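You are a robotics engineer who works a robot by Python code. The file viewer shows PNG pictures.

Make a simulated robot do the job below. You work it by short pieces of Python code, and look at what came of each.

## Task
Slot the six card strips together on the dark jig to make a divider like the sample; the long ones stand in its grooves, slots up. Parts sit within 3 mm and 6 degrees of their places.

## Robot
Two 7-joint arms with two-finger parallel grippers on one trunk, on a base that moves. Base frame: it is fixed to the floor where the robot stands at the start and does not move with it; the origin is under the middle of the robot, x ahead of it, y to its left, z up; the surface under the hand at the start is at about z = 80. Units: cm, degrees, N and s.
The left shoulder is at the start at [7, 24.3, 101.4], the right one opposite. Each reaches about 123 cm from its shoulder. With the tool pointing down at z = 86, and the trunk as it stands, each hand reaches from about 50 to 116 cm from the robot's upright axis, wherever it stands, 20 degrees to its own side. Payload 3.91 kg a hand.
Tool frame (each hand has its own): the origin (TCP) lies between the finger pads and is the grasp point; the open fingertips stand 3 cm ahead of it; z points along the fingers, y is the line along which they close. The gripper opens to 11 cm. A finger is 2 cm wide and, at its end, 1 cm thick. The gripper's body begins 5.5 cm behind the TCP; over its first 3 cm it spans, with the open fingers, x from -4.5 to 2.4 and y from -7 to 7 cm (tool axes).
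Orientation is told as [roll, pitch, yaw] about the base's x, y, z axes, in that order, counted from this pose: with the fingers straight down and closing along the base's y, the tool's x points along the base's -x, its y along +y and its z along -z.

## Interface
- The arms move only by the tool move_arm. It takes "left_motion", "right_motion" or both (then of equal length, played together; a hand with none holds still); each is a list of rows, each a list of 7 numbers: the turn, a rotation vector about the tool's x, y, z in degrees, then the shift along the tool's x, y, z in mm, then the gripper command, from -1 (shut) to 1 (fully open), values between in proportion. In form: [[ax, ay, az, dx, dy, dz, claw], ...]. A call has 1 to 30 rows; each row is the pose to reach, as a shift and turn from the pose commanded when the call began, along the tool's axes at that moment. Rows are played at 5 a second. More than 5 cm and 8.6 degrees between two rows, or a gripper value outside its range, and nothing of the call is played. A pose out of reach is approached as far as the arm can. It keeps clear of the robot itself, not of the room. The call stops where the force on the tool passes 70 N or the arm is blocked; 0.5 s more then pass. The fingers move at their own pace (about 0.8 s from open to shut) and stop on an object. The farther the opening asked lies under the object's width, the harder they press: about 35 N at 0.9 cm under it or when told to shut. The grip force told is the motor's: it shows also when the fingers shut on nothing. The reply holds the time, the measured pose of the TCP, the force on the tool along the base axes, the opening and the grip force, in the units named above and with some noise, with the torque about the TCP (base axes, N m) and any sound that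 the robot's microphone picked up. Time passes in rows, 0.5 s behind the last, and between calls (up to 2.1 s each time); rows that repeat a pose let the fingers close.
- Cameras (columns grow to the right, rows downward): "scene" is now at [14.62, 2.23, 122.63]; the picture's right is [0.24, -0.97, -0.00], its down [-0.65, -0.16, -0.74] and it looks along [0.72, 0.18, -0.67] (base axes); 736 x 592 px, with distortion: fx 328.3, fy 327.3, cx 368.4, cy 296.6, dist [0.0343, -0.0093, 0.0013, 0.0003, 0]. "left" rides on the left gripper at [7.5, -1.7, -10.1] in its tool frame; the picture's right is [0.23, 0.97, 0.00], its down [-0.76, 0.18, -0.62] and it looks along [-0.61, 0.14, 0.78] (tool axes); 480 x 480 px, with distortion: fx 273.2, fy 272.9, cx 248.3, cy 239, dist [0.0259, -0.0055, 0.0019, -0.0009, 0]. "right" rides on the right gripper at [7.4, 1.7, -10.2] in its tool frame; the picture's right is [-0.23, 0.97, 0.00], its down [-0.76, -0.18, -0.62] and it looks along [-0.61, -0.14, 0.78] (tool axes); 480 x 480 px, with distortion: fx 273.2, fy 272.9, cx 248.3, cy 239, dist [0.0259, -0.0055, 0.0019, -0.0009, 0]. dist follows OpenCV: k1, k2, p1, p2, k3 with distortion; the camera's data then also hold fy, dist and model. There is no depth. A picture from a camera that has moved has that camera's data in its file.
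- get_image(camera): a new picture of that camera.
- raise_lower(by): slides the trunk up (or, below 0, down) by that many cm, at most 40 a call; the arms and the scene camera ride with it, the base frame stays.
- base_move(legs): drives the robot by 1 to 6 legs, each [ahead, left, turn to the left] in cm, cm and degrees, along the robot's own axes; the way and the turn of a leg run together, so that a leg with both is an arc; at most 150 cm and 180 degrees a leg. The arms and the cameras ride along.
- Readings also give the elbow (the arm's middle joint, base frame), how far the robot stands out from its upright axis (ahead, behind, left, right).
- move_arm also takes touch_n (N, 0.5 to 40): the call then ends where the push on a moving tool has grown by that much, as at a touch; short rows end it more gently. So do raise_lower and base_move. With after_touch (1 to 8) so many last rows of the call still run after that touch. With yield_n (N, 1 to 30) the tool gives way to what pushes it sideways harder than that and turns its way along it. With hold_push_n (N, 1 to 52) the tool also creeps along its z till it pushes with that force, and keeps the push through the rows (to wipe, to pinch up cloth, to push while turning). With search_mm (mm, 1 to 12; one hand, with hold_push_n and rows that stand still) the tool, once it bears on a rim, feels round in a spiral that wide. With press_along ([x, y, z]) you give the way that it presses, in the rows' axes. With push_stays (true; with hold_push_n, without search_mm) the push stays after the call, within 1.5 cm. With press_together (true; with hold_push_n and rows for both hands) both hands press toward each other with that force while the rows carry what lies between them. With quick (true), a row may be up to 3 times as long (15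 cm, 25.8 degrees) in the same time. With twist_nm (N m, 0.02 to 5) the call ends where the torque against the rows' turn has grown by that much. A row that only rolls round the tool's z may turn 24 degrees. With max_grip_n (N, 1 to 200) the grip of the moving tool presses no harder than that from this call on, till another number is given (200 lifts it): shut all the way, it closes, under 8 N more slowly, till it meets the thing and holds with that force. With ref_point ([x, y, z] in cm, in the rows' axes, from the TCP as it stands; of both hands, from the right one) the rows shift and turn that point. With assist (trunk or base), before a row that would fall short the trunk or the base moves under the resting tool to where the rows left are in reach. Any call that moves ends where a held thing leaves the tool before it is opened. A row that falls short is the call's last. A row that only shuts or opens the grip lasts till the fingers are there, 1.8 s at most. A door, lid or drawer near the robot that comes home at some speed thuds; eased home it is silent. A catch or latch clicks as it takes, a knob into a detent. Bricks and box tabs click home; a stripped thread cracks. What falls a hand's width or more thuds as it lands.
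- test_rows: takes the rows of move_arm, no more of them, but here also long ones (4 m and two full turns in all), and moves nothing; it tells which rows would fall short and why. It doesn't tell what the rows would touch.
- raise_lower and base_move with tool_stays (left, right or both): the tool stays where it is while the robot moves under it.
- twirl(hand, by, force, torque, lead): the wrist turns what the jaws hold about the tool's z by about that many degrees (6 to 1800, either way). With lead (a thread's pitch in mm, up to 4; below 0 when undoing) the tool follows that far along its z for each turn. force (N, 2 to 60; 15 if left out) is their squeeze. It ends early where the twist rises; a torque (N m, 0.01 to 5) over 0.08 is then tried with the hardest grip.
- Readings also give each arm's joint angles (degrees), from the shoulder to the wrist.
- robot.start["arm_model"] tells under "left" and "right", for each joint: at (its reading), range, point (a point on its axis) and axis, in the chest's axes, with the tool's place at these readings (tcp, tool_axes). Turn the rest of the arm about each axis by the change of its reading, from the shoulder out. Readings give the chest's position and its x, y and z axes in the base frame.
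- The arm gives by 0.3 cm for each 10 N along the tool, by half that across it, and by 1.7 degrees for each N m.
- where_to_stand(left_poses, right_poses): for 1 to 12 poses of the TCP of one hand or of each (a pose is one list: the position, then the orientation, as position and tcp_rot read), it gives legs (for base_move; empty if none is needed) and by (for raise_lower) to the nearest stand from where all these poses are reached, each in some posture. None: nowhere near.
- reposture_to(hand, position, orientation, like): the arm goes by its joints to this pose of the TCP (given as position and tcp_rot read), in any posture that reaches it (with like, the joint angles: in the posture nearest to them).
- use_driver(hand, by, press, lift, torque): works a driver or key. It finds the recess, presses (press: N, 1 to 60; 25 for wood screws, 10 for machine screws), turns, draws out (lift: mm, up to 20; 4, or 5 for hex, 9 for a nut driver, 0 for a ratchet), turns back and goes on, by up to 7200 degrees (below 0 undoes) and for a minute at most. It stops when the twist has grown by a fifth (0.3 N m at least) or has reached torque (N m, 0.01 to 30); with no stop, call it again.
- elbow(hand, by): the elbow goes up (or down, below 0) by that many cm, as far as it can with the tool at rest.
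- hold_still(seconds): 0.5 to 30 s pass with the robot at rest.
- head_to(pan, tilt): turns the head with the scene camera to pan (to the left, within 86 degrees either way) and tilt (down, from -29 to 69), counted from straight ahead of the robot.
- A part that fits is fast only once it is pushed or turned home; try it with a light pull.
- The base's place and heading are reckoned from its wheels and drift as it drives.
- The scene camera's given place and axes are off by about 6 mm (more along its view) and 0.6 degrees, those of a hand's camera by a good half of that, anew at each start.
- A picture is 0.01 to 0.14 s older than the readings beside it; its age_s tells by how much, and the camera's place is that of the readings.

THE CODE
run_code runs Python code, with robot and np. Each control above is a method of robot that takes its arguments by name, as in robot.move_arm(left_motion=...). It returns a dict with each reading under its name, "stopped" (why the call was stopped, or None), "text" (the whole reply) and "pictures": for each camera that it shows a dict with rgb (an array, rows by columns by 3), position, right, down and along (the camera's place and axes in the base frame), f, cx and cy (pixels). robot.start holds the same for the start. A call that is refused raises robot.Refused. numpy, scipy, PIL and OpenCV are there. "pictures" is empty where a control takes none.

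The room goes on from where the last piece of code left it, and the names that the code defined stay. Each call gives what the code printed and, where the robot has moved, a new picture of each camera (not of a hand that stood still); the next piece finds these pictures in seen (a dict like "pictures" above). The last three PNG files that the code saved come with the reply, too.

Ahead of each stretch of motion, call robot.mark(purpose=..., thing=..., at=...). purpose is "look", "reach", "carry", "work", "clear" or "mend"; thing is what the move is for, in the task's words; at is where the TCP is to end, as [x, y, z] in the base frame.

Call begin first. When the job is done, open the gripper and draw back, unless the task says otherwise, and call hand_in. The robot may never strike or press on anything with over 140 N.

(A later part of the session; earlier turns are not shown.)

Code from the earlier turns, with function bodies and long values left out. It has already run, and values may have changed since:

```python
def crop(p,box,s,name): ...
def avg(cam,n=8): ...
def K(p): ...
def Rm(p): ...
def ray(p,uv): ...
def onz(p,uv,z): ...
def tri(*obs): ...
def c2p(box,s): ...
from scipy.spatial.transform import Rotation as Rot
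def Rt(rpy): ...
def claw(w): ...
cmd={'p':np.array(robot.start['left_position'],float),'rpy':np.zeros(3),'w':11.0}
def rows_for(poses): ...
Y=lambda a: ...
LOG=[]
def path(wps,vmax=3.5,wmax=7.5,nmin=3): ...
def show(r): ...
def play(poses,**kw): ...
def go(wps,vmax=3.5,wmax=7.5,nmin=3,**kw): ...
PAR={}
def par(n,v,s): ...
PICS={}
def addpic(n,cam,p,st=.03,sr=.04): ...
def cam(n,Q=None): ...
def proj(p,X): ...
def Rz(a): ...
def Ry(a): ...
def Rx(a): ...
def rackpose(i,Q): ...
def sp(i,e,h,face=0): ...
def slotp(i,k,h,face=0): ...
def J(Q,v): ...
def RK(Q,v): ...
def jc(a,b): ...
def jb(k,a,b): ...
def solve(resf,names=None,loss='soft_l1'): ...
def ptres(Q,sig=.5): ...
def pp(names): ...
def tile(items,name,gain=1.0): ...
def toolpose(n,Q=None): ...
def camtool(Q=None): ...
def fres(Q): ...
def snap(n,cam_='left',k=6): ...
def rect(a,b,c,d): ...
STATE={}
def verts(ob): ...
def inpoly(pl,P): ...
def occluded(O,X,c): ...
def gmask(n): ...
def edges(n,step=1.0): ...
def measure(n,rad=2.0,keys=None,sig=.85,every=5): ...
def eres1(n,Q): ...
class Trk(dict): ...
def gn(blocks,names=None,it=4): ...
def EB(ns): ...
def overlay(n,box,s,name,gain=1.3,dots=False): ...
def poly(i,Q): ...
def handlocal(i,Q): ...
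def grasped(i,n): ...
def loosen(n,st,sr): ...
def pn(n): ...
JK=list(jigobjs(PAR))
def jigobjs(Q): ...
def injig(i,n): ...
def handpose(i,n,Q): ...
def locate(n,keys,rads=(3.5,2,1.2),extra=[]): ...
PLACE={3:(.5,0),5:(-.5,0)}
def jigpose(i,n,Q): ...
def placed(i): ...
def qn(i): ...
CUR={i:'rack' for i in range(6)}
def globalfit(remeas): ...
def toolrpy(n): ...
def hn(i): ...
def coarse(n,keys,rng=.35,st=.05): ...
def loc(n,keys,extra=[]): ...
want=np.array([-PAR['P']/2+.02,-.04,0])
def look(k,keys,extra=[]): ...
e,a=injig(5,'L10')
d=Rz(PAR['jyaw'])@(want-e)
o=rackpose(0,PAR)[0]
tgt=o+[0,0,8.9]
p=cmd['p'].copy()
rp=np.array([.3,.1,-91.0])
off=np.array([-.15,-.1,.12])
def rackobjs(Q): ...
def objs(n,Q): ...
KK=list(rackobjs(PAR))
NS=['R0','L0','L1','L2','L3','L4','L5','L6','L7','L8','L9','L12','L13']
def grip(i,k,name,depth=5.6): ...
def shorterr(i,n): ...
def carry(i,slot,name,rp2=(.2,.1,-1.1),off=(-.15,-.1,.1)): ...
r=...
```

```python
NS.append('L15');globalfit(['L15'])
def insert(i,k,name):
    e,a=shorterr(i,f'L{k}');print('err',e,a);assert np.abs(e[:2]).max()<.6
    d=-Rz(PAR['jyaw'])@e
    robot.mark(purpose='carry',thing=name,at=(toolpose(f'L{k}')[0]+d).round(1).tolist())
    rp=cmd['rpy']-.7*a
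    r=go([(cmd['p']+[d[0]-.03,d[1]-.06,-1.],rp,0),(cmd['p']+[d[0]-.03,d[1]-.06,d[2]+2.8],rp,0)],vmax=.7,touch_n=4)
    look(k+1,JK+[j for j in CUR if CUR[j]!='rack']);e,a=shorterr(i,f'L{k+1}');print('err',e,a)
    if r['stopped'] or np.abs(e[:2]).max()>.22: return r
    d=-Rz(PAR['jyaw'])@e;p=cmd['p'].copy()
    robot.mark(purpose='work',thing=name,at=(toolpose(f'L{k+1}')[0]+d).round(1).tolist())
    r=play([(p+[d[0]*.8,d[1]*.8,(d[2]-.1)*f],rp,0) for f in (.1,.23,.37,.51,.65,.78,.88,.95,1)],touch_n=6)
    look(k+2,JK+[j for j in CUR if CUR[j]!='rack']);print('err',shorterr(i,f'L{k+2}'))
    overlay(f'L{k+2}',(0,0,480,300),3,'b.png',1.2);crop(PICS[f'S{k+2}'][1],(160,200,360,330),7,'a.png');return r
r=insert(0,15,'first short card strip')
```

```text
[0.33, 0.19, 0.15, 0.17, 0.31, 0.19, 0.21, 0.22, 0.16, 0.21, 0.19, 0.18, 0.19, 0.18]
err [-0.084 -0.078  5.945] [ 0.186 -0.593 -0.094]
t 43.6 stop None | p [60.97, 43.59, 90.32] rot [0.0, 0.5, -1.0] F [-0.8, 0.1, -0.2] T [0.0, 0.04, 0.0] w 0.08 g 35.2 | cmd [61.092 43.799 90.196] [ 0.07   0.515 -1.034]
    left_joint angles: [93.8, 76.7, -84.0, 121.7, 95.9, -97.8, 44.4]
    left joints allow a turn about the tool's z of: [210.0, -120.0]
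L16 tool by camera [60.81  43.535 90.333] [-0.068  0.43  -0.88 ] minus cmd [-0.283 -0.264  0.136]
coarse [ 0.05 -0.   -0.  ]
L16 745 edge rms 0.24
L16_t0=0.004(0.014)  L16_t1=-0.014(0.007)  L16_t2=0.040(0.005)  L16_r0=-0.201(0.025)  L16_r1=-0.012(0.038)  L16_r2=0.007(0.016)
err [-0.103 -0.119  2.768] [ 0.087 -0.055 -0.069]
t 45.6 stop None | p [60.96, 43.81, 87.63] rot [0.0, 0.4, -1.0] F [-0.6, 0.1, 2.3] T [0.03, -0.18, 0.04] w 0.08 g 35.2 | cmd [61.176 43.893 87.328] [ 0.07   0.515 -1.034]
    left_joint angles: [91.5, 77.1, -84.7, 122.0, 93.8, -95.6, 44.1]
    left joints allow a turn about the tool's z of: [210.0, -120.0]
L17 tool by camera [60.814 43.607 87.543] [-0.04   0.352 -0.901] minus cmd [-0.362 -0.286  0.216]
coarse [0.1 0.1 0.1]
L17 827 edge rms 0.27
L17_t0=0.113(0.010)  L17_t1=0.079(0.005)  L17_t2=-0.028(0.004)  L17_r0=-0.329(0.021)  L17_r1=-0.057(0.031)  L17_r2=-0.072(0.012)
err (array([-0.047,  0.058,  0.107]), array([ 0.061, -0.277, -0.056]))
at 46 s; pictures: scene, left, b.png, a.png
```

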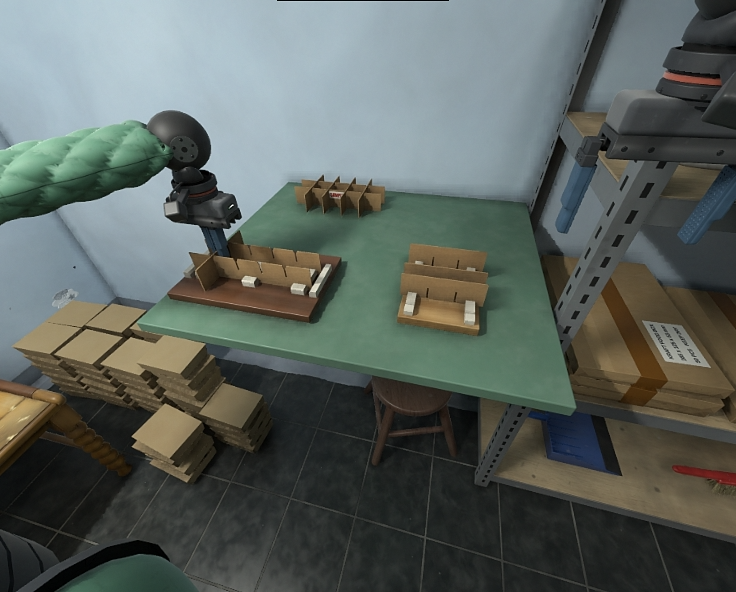

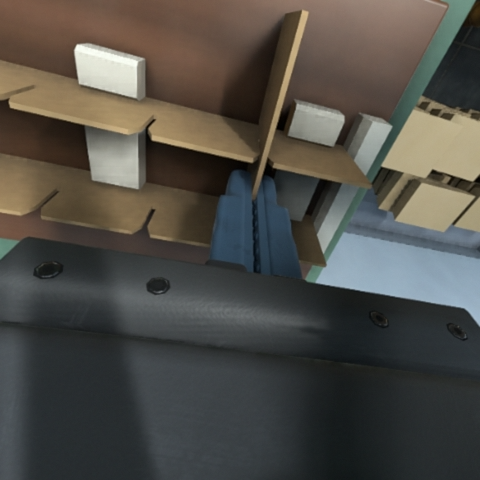

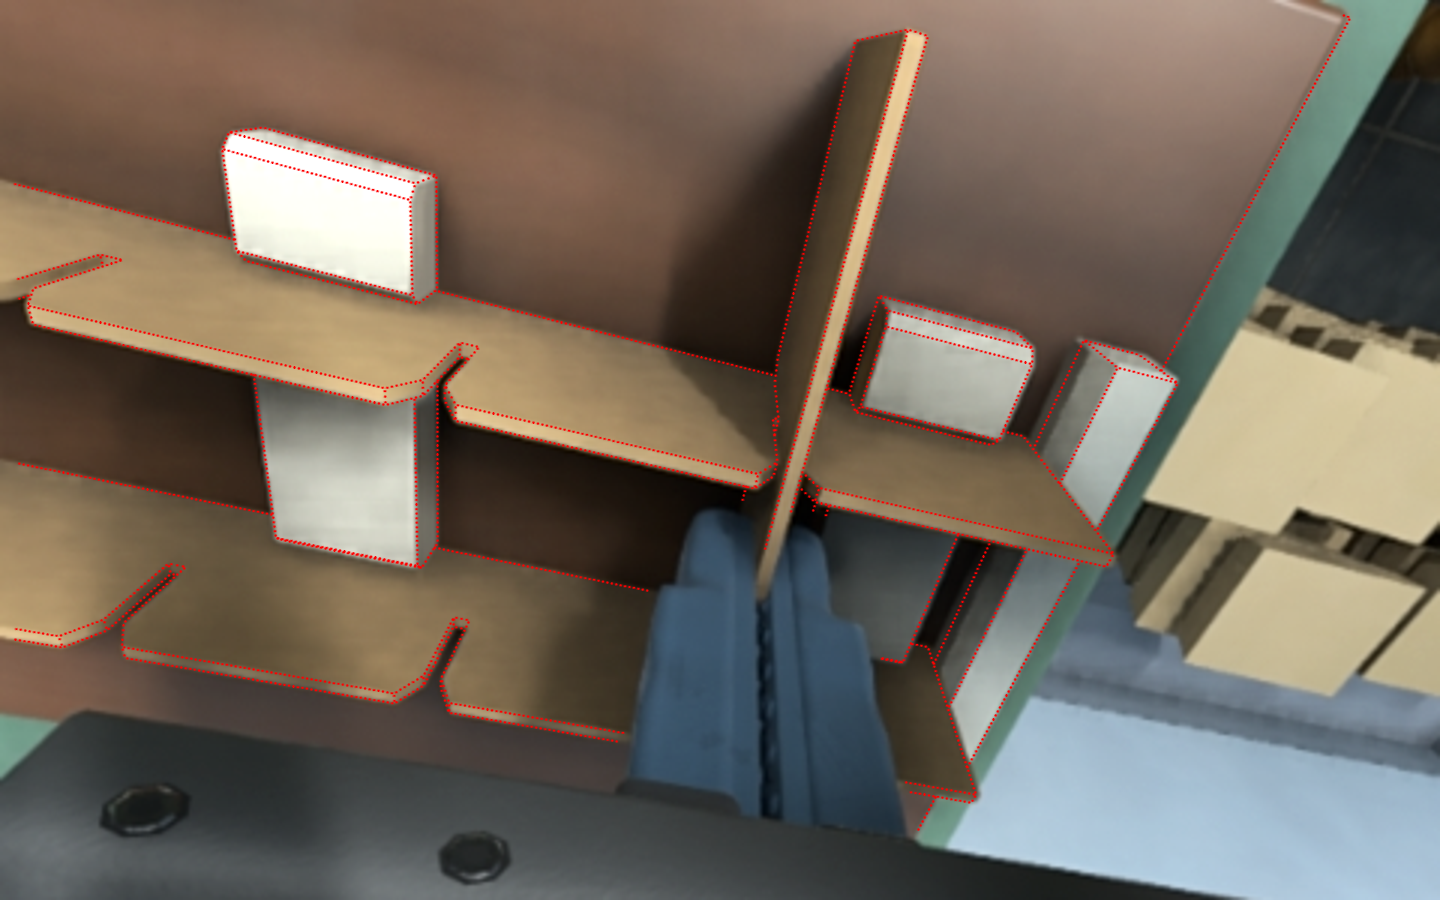

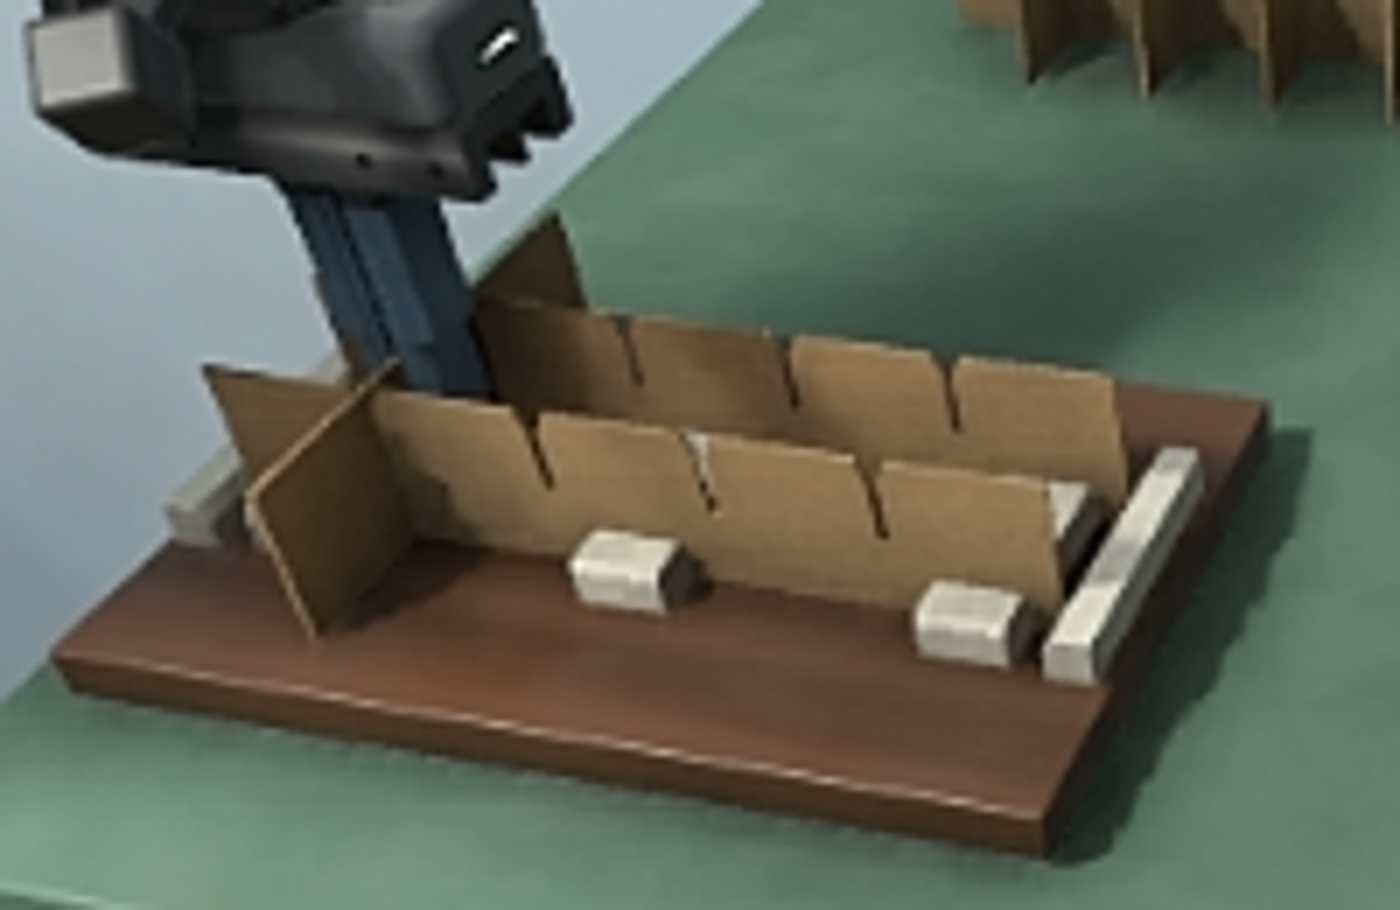

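```python
def release(i,k,name):
    robot.mark(purpose='clear',thing=name,at=toolpose(f'L{k}')[0].round(1).tolist())
    r=play([(cmd['p'],cmd['rpy'],1.9)])
    placed(i);CUR[i]='jig';look(k+1,JK+[j for j in CUR if CUR[j]=='jig'],qn(i)+['qy3','qy5'])
def fetch(i,k,name):
    o=rackpose(i,PAR)[0];tgt=o+[0,0,8.9];p=cmd['p'].copy();rp=cmd['rpy'].copy();rp2=np.array([.2,.0,-91.0]);q=tgt-[-.15,-.1,.12];mix=lambda f:rp+f*(rp2-rp)
    robot.mark(purpose='reach',thing=name,at=tgt.round(1).tolist())
    a=p+.28*(q-p);a[2]=93.3;b=p+.85*(q-p);b[2]=92.7
    r=go([(p+[0,0,2.5],rp,1.9),(p+[0,-1.5,4.9],rp,1.9),(a,mix(.25),1.9),(b,mix(.9),1.9),(q,rp2,1.9)],vmax=3.5)
    look(k,KK+[j for j in CUR if CUR[j]=='rack']);return r
release(0,17,'first short card strip')
assert abs(PAR['qz0'])<.25
r=fetch(1,19,'second short card strip')
assert r['stopped'] is None
r=grip(1,19,'second short card strip')
assert r['stopped'] is None and np.linalg.norm(r['left_contact_force'])<6
r=carry(1,.5,'second short card strip',rp2=(.1,.15,-1.05),off=(-.25,-.17,.1))
look(21,JK+[3,5,0,1],hn(1));print(shorterr(1,'L21'))
overlay('L21',(0,0,480,300),3,'b.png',1.2);overlay('S21',(160,190,360,330),7,'a.png',1.1)
```

```text
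t 46.2 stop None | p [61.14, 43.69, 87.6] rot [-0.1, 0.4, -1.0] F [-0.3, -0.8, 0.2] T [0.03, -0.02, -0.06] w 1.89 g 0.0 | cmd [61.176 43.893 87.328] [ 0.07   0.515 -1.034]
    left_mean force: [-0.08, -0.04, 1.41]
    left_joint angles: [91.5, 77.1, -84.8, 122.0, 93.8, -95.5, 44.1]
    left joints allow a turn about the tool's z of: [210.0, -120.0]
L18 tool by camera [60.891 43.601 87.399] [-0.015  0.313 -0.9  ] minus cmd [-0.285 -0.292  0.071]
coarse [0.05 0.05 0.1 ]
L18 847 edge rms 0.26
L18_t0=0.110(0.011)  L18_t1=0.069(0.005)  L18_t2=-0.071(0.004)  L18_r0=-0.261(0.023)  L18_r1=-0.100(0.033)  L18_r2=-0.123(0.014)  qx0=-0.025(0.013)  qy0=0.020(0.010)  qz0=0.211(0.089)  qa0=0.051(0.042)  qb0=-0.175(0.081)  qc0=-0.279(0.199)  qy3=-0.025(0.005)  qy5=-0.012(0.006)
t 50.8 stop None | p [60.62, -0.15, 90.8] rot [0.0, -0.2, -90.9] F [-0.5, -0.3, 0.2] T [-0.01, 0.0, 0.01] w 1.89 g 0.0 | cmd [60.769 -0.091 90.627] [  0.2  -0.  -91. ]
    left_joint angles: [93.6, 31.7, -83.2, 119.9, 96.4, -95.8, -2.2]
    left joints allow a turn about the tool's z of: [170.0, -210.0]
L19 tool by camera [60.539 -0.256 90.675] [  0.011  -0.186 -90.787] minus cmd [-0.229 -0.166  0.047]
coarse [0.1  0.1  0.25]
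L19 696 edge rms 0.23
L19_t0=0.128(0.007)  L19_t1=0.069(0.012)  L19_t2=-0.199(0.006)  L19_r0=0.047(0.036)  L19_r1=0.048(0.021)  L19_r2=0.038(0.017)
delta [-0.077 -0.101 -3.419] rpy [  0.06   -0.127 -90.786]
t 52.8 stop None | p [60.56, -0.23, 87.54] rot [0.0, -0.2, -90.9] F [0.9, -0.1, 0.1] T [0.0, -0.02, 0.0] w 0.09 g 35.4 | cmd [60.691 -0.192 87.208] [  0.2  -0.  -91. ]
    left_joint angles: [91.3, 31.8, -84.7, 120.4, 93.5, -94.4, -2.0]
    left joints allow a turn about the tool's z of: [160.0, -170.0]
L20 tool by camera [60.429 -0.22  87.449] [ -0.1    -0.097 -90.797] minus cmd [-0.263 -0.029  0.241]
coarse [ 0.15 -0.    0.05]
L20 619 edge rms 0.23
L20_t0=0.129(0.006)  L20_t1=0.045(0.008)  L20_t2=-0.048(0.004)  L20_r0=-0.011(0.029)  L20_r1=0.075(0.020)  L20_r2=0.013(0.015)
in hand [0.015 0.049 5.669] [ 0.092  0.006 -0.05 ]
t 57.7 stop None | p [60.9, 38.81, 93.63] rot [0.1, 0.1, -1.3] F [0.7, -0.2, 0.3] T [0.04, -0.02, -0.04] w 0.09 g 35.0 | cmd [61.085 38.864 93.403] [ 0.1   0.15 -1.05]
    left_joint angles: [97.1, 72.5, -83.8, 123.1, 98.5, -99.5, 50.1]
    left joints allow a turn about the tool's z of: [220.0, -120.0]
L21 tool by camera [60.761 38.674 93.523] [ 0.084 -0.081 -1.238] minus cmd [-0.324 -0.19   0.12 ]
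coarse [0.05 0.1  0.05]
L21 1035 edge rms 0.25
L21_t0=0.132(0.008)  L21_t1=0.042(0.007)  L21_t2=0.029(0.004)  L21_r0=-0.146(0.020)  L21_r1=-0.059(0.018)  L21_r2=-0.077(0.011)  hx1=0.008(0.009)  hy1=0.003(0.006)  hz1=5.659(0.037)  ha1=-0.028(0.047)  hb1=-0.088(0.051)  hc1=0.054(0.133)
(array([-0.011,  0.096,  5.954]), array([ 0.113, -0.19 , -0.358]))
at 58 s; pictures: scene, left, b.png, a.png
```

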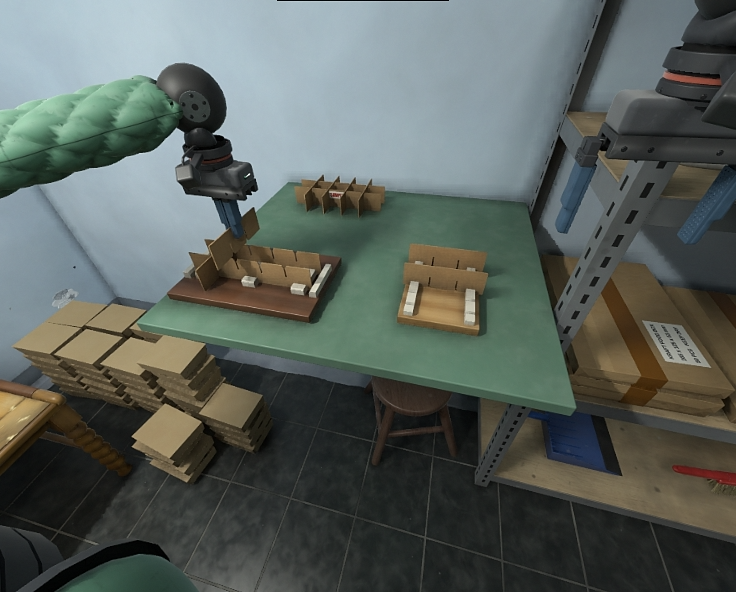

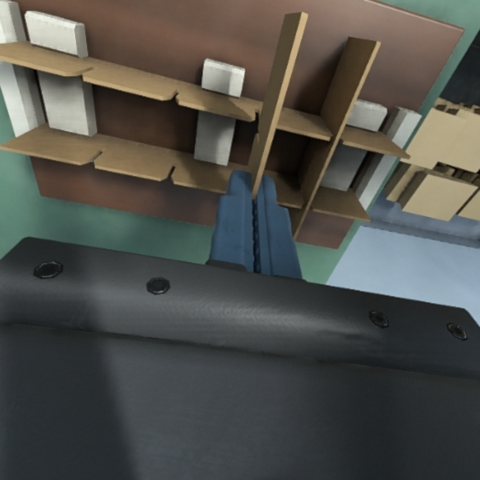

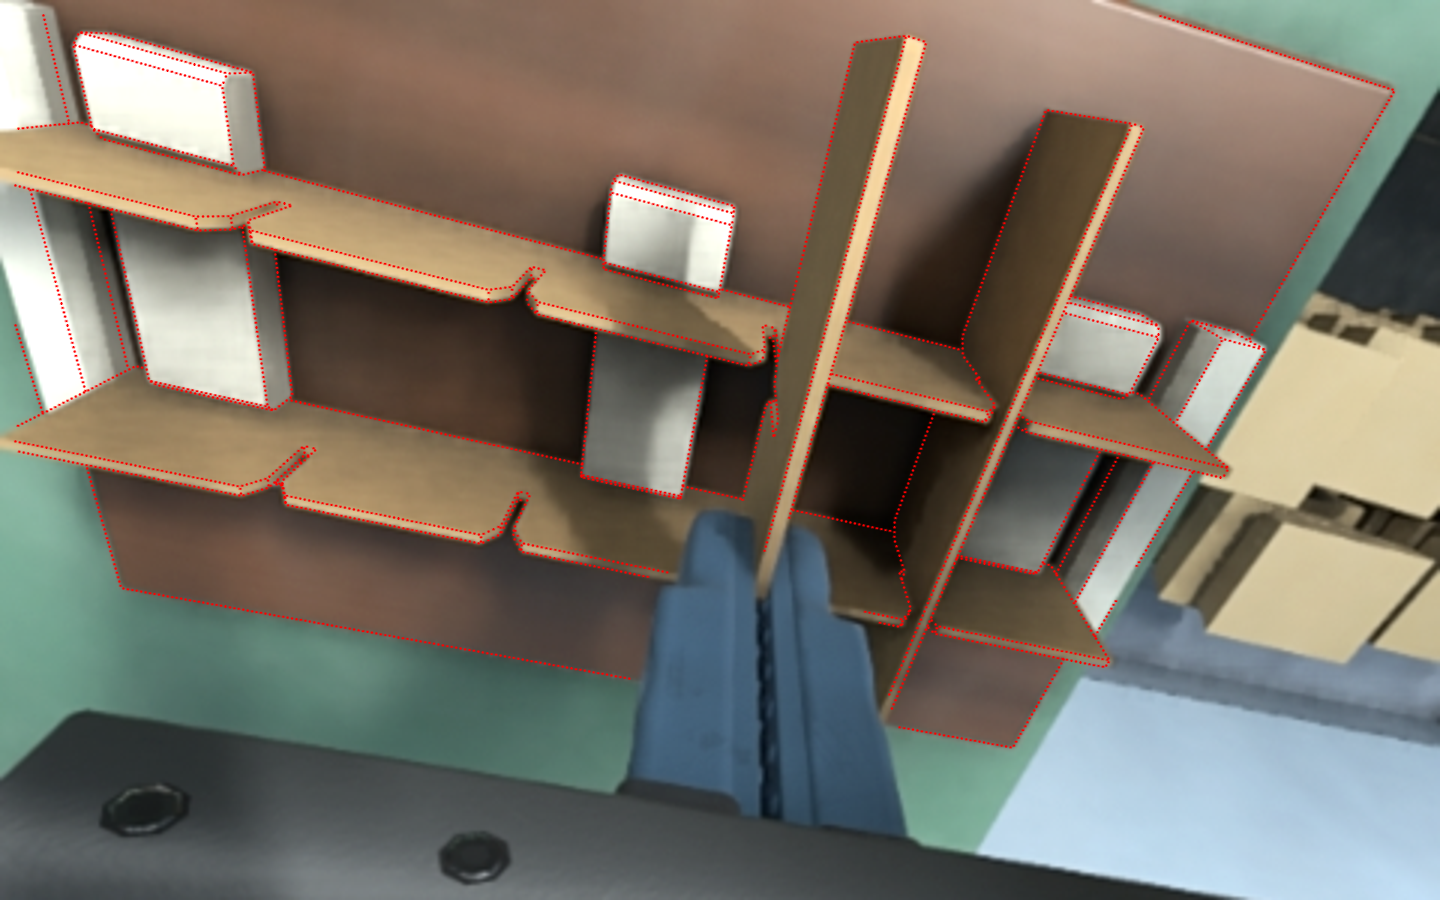

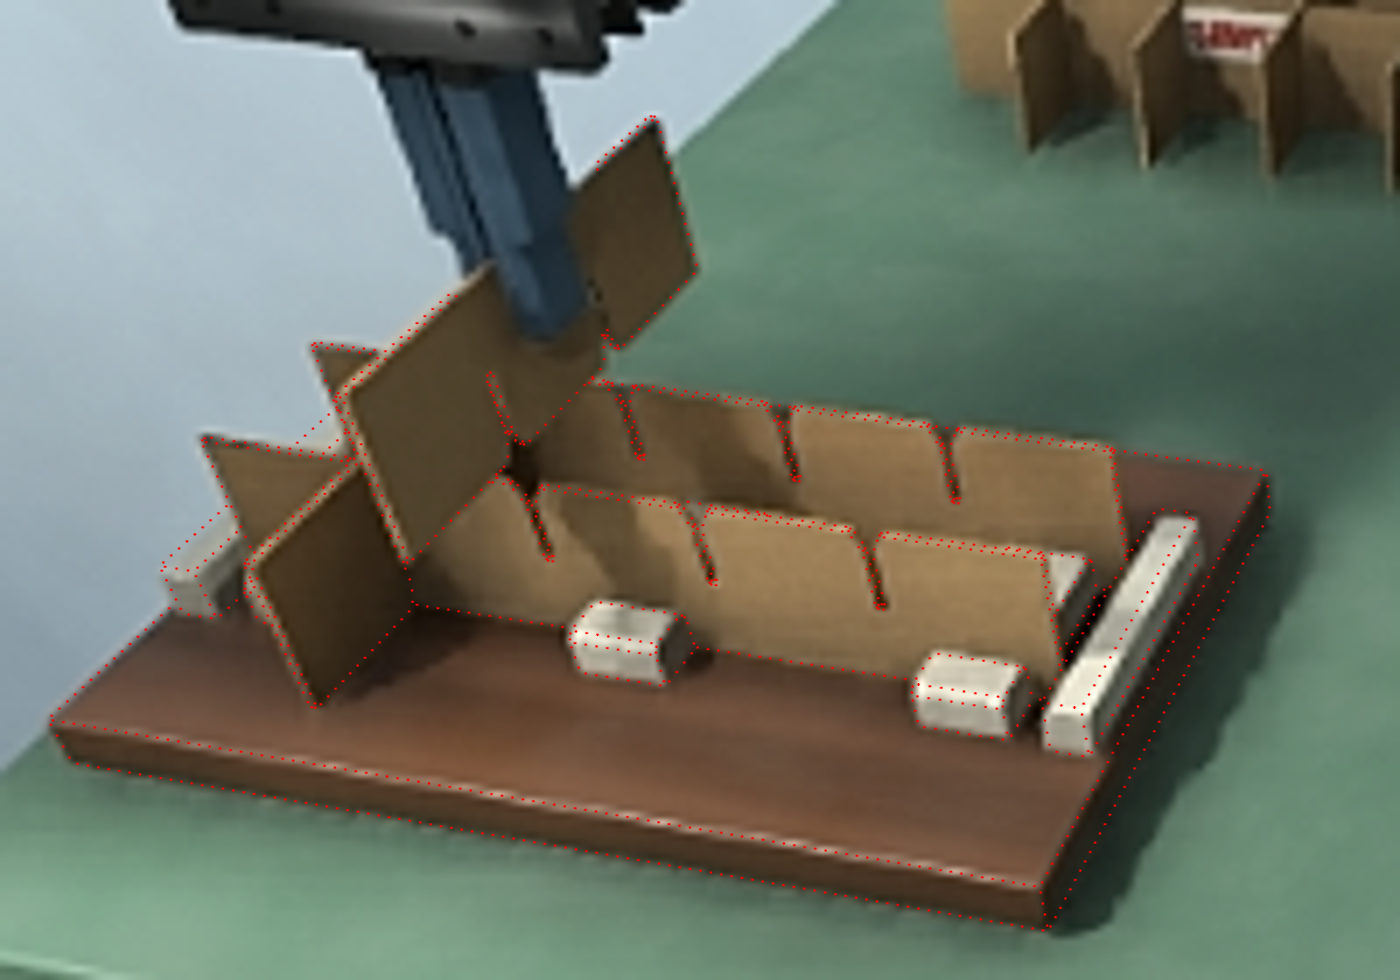

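```python
NS+=['L17','L21'];globalfit(['L17','L21']);pp(qn(0)+qn(3)+qn(5))
def insert(i,k,name):
    e,a=shorterr(i,f'L{k}');print('err',e,a);assert np.abs(e[:2]).max()<.6
    d=-Rz(PAR['jyaw'])@e
    robot.mark(purpose='carry',thing=name,at=(toolpose(f'L{k}')[0]+d).round(1).tolist())
    rp=cmd['rpy']-.6*(a-[0,-.3,0])
    r=go([(cmd['p']+[d[0],d[1],-1.],rp,0),(cmd['p']+[d[0],d[1],d[2]+2.85],rp,0)],vmax=.7,touch_n=4)
    look(k+1,JK+[j for j in CUR if CUR[j]!='rack']);e,a=shorterr(i,f'L{k+1}');print('err',e,a)
    if r['stopped'] or np.abs(e[:2]).max()>.22: return r
    d=-Rz(PAR['jyaw'])@e;p=cmd['p'].copy()
    robot.mark(purpose='work',thing=name,at=(toolpose(f'L{k+1}')[0]+d).round(1).tolist())
    r=play([(p+[d[0]*.7,d[1]*.6,(d[2]-.1)*f],rp,0) for f in (.1,.23,.37,.51,.65,.78,.88,.95,1)],touch_n=6)
    look(k+2,JK+[j for j in CUR if CUR[j]!='rack']);print('err',shorterr(i,f'L{k+2}'))
    overlay(f'L{k+2}',(0,0,480,300),3,'b.png',1.2);crop(PICS[f'S{k+2}'][1],(160,200,360,330),7,'a.png');return r
r=insert(1,21,'second short card strip')
```

```text
[0.33, 0.22, 0.15, 0.17, 0.31, 0.21, 0.22, 0.23, 0.16, 0.21, 0.2, 0.19, 0.19, 0.17, 0.19, 0.17]
qx0=-0.018(0.015)  qy0=0.004(0.051)  qz0=0.091(0.168)  qa0=-0.103(0.118)  qb0=-0.166(0.204)  qc0=-0.339(0.271)  qx3=0.057(0.004)  qy3=-0.048(0.004)  qz3=0.006(0.011)  qa3=-0.020(0.026)  qb3=-0.050(0.042)  qc3=-0.101(0.053)  qx5=-0.027(0.004)  qy5=-0.010(0.005)  qz5=0.019(0.013)  qa5=0.006(0.020)  qb5=-0.117(0.034)  qc5=0.030(0.067)
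err [-0.009  0.075  5.927] [ 0.211 -0.187 -0.369]
t 59.7 stop None | p [60.87, 38.74, 90.5] rot [-0.1, 0.1, -0.8] F [-0.1, -0.2, -0.9] T [0.02, 0.02, 0.0] w 0.09 g 34.8 | cmd [61.092 38.789 90.326] [-0.027  0.082 -0.828]
    left_joint angles: [94.6, 72.9, -84.6, 123.8, 96.3, -97.2, 50.6]
    left joints allow a turn about the tool's z of: [220.0, -120.0]
L22 tool by camera [60.796 38.702 90.662] [-0.07  -0.035 -0.662] minus cmd [-0.297 -0.087  0.337]
coarse [-0.   -0.05 -0.1 ]
L22 1106 edge rms 0.19
L22_t0=-0.052(0.006)  L22_t1=-0.115(0.005)  L22_t2=0.079(0.003)  L22_r0=-0.167(0.016)  L22_r1=0.012(0.014)  L22_r2=0.083(0.009)
err [-0.02  -0.02   2.946] [ 0.161 -0.126  0.134]
t 62.4 stop stopped in row 9 (left hand): the force on the tool changed by as much as was asked; the commanded pose now lies on the row's line, as far along as the tool got | p [60.91, 38.58, 87.67] rot [0.0, -0.1, -0.7] F [0.1, 0.4, 1.9] T [-0.03, -0.04, 0.01] w 0.09 g 34.6 | cmd [60.91 38.58 87.67] [-0.027  0.082 -0.828]
    left_joint angles: [94.0, 73.2, -87.2, 124.2, 94.2, -94.5, 50.5]
    left joints allow a turn about the tool's z of: [220.0, -120.0]
    stopped in row 9 (left hand): the force on the tool changed by as much as was asked; the commanded pose now lies on the row's line, as far along as the tool got
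L23 tool by camera [60.832 38.625 87.593] [ 0.053 -0.086 -0.57 ] minus cmd [-0.078  0.045 -0.077]
coarse [-0.05 -0.    0.1 ]
L23 1009 edge rms 0.38
L23_t0=0.080(0.005)  L23_t1=-0.117(0.004)  L23_t2=-0.122(0.003)  L23_r0=-0.607(0.018)  L23_r1=-0.262(0.016)  L23_r2=-0.108(0.009)
err (array([ 0.008, -0.049,  0.091]), array([ 0.059, -0.681,  0.204]))
at 62 s; pictures: scene, left, b.png, a.png
```

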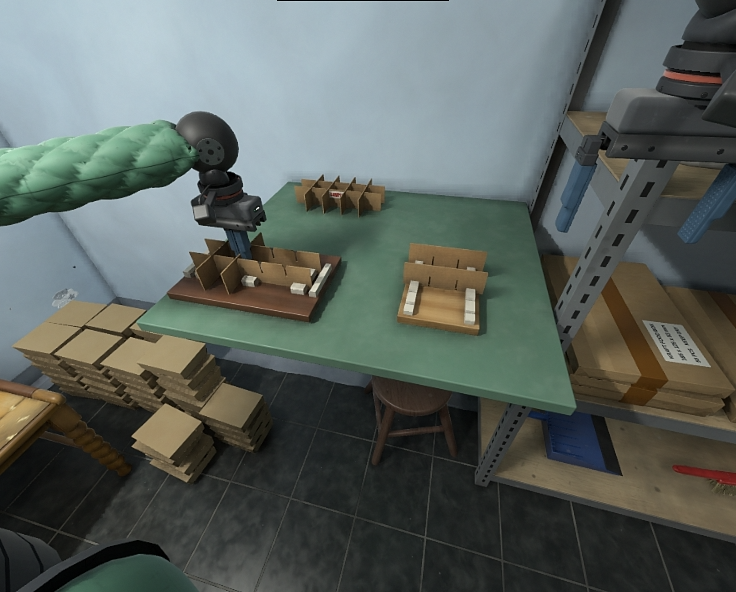

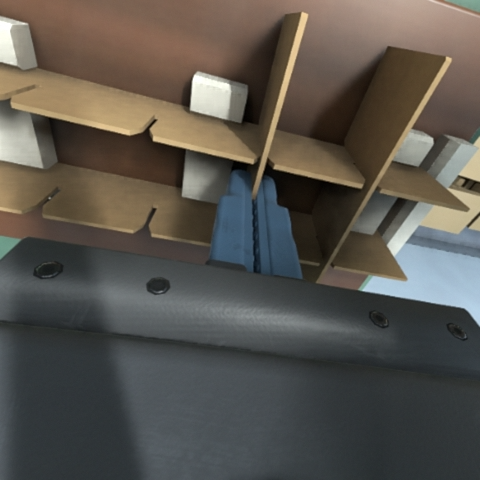

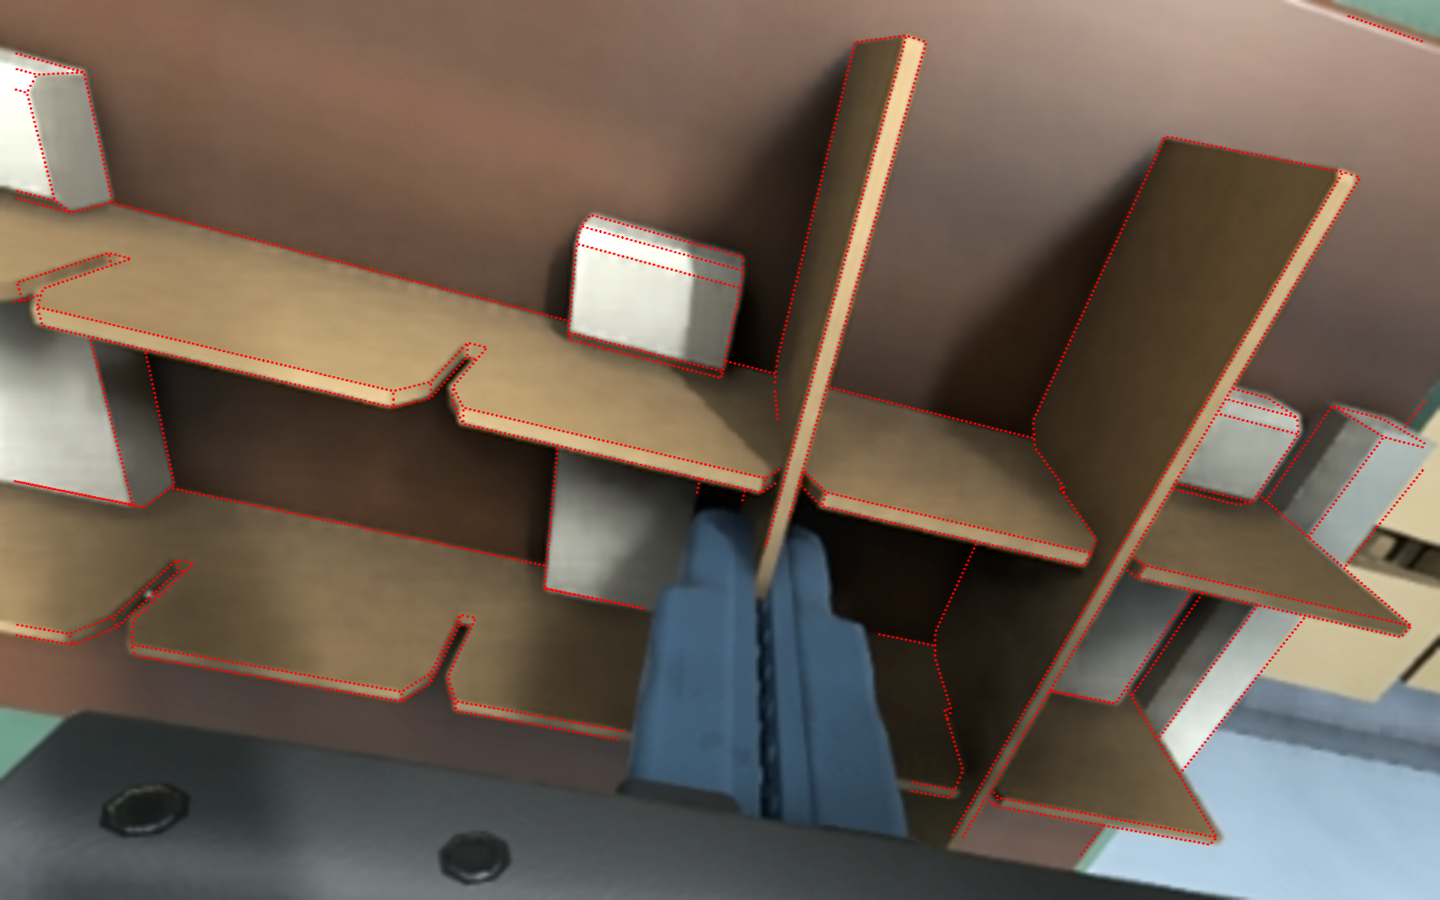

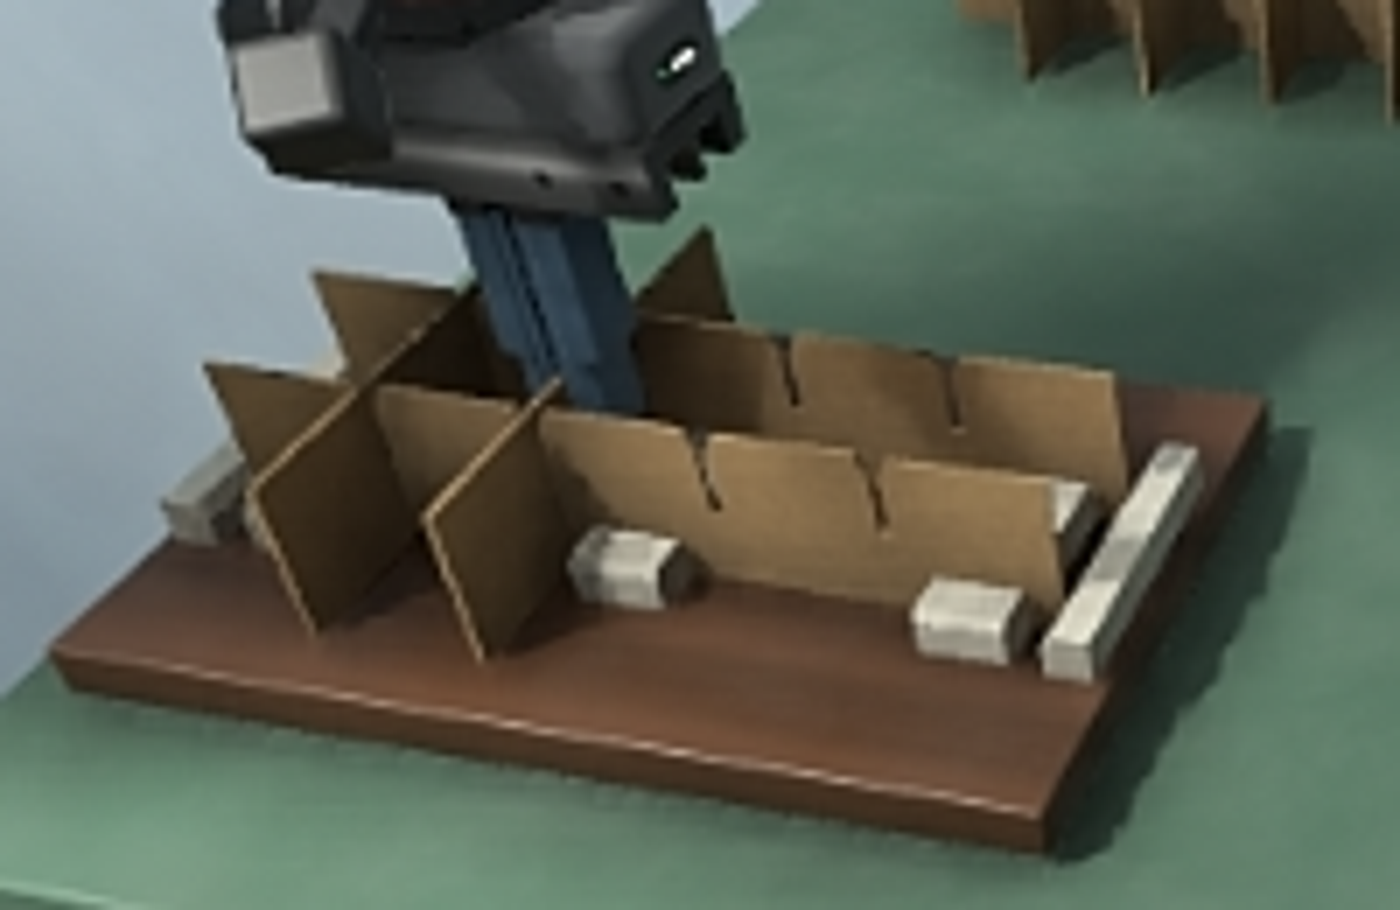

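```python
cmd['p']=np.array([61.106,38.80,87.52])
def play(poses,**kw):
    r=robot.move_arm(left_motion=rows_for(poses),**kw)
    p,rpy,w=poses[-1]
    cmd['p']=np.array(p,float);cmd['rpy']=np.array(rpy,float);cmd['w']=float(w)
    if r['stopped']:
        if 'touch_n' in kw: cmd['p'][2]=r['left_position'][2]-.15
        else: cmd['p']=np.array(r['left_position'],float)
    LOG.append((dict(cmd),r)); show(r); return r
release(1,23,'second short card strip')
assert abs(PAR['qz1'])<.3
r=fetch(2,25,'third short card strip')
assert r['stopped'] is None
r=grip(2,25,'third short card strip')
assert r['stopped'] is None and np.linalg.norm(r['left_contact_force'])<6
r=carry(2,-.5,'third short card strip',rp2=(.0,.1,-1.0),off=(-.25,-.12,.1))
look(27,JK+[3,5,0,1,2],hn(2)+['qy3','qy5']+qn(0)+qn(1));print(shorterr(2,'L27'))
overlay('L27',(0,0,480,300),3,'b.png',1.2);overlay('S27',(160,190,360,330),7,'a.png',1.1)
```

```text
t 62.9 stop None | p [60.97, 38.68, 87.68] rot [0.0, 0.0, -0.7] F [0.3, -0.1, 0.3] T [0.01, 0.0, 0.03] w 1.88 g 0.1 | cmd [61.106 38.8   87.52 ] [-0.027  0.082 -0.828]
    left_mean force: [0.09, 0.05, 1.52]
    left_joint angles: [93.9, 73.3, -87.2, 124.2, 94.2, -94.5, 50.4]
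    left joints allow a turn about the tool's z of: [220.0, -120.0]
L24 tool by camera [60.907 38.705 87.574] [-0.119 -0.06  -0.565] minus cmd [-0.199 -0.095  0.054]
coarse [-0.1   0.05 -0.05]
L24 1043 edge rms 0.36
L24_t0=0.057(0.005)  L24_t1=-0.216(0.004)  L24_t2=-0.095(0.003)  L24_r0=-0.583(0.019)  L24_r1=-0.172(0.016)  L24_r2=-0.006(0.009)  qx1=0.023(0.015)  qy1=-0.069(0.009)  qz1=0.201(0.084)  qa1=0.220(0.042)  qb1=-0.213(0.074)  qc1=-0.580(0.228)  qy3=-0.110(0.006)  qy5=-0.059(0.005)
t 67.7 stop None | p [64.05, -0.45, 90.92] rot [0.0, 0.2, -90.7] F [0.4, 0.7, -1.0] T [-0.04, -0.02, -0.04] w 1.88 g 0.0 | cmd [64.16  -0.139 90.6  ] [  0.2  -0.  -91. ]
    left_joint angles: [94.2, 30.9, -84.1, 115.6, 96.2, -95.7, -5.5]
    left joints allow a turn about the tool's z of: [160.0, -180.0]
L25 tool by camera [63.882 -0.361 90.712] [  0.001   0.14  -90.524] minus cmd [-0.277 -0.222  0.112]
coarse [ 0.1 -0.   0.2]
L25 703 edge rms 0.28
L25_t0=0.146(0.007)  L25_t1=0.121(0.011)  L25_t2=-0.125(0.006)  L25_r0=0.047(0.035)  L25_r1=-0.091(0.021)  L25_r2=-0.008(0.015)
delta [-0.033  0.042 -3.459] rpy [ -0.084   0.169 -90.575]
t 69.6 stop None | p [63.94, -0.32, 87.34] rot [-0.1, 0.3, -91.2] F [0.5, -0.2, -0.6] T [-0.01, 0.01, 0.01] w 0.12 g 35.1 | cmd [64.126 -0.097 87.141] [  0.2  -0.  -91. ]
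    left_joint angles: [91.8, 31.2, -85.5, 116.2, 93.4, -94.4, -6.0]
    left joints allow a turn about the tool's z of: [160.0, -180.0]
L26 tool by camera [63.858 -0.319 87.244] [ -0.077   0.18  -91.067] minus cmd [-0.268 -0.222  0.104]
coarse [0.15 0.15 0.1 ]
L26 662 edge rms 0.27
L26_t0=0.211(0.009)  L26_t1=-0.005(0.007)  L26_t2=-0.154(0.003)  L26_r0=0.012(0.028)  L26_r1=-0.129(0.026)  L26_r2=-0.067(0.017)
in hand [-0.073  0.017  5.54 ] [-0.161 -0.15   0.302]
t 74.2 stop None | p [60.73, 33.64, 93.33] rot [0.1, 0.3, -0.9] F [-0.4, -0.5, -0.1] T [-0.01, 0.01, -0.01] w 0.08 g 35.1 | cmd [60.918 33.826 93.287] [ 0.   0.1 -1. ]
    left_joint angles: [98.5, 68.2, -85.4, 124.7, 99.6, -98.5, 56.4]
    left joints allow a turn about the tool's z of: [220.0, -110.0]
L27 tool by camera [60.68  33.708 93.342] [-0.076  0.352 -0.764] minus cmd [-0.238 -0.117  0.056]
coarse [-0.1 -0.  -0. ]
L27 1072 edge rms 0.27
L27_t0=0.003(0.015)  L27_t1=-0.272(0.009)  L27_t2=-0.146(0.005)  L27_r0=-0.560(0.025)  L27_r1=-0.007(0.029)  L27_r2=0.034(0.015)  hx2=-0.073(0.009)  hy2=0.002(0.006)  hz2=5.535(0.037)  ha2=-0.055(0.046)  hb2=-0.082(0.050)  hc2=-0.210(0.131)  qy3=-0.103(0.010)  qy5=-0.049(0.012)  qx0=-0.013(0.010)  qy0=0.012(0.017)  qz0=0.091(0.036)  qa0=0.011(0.137)  qb0=-0.060(0.138)  qc0=-0.565(0.188)  qx1=0.019(0.014)  qy1=-0.097(0.029)  qz1=0.169(0.092)  qa1=0.248(0.121)  qb1=-0.260(0.141)  qc1=-0.558(0.274)
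(array([-0.184,  0.003,  5.883]), array([ 0.148, -0.4  ,  0.029]))
at 74 s; pictures: scene, left, b.png, a.png
```

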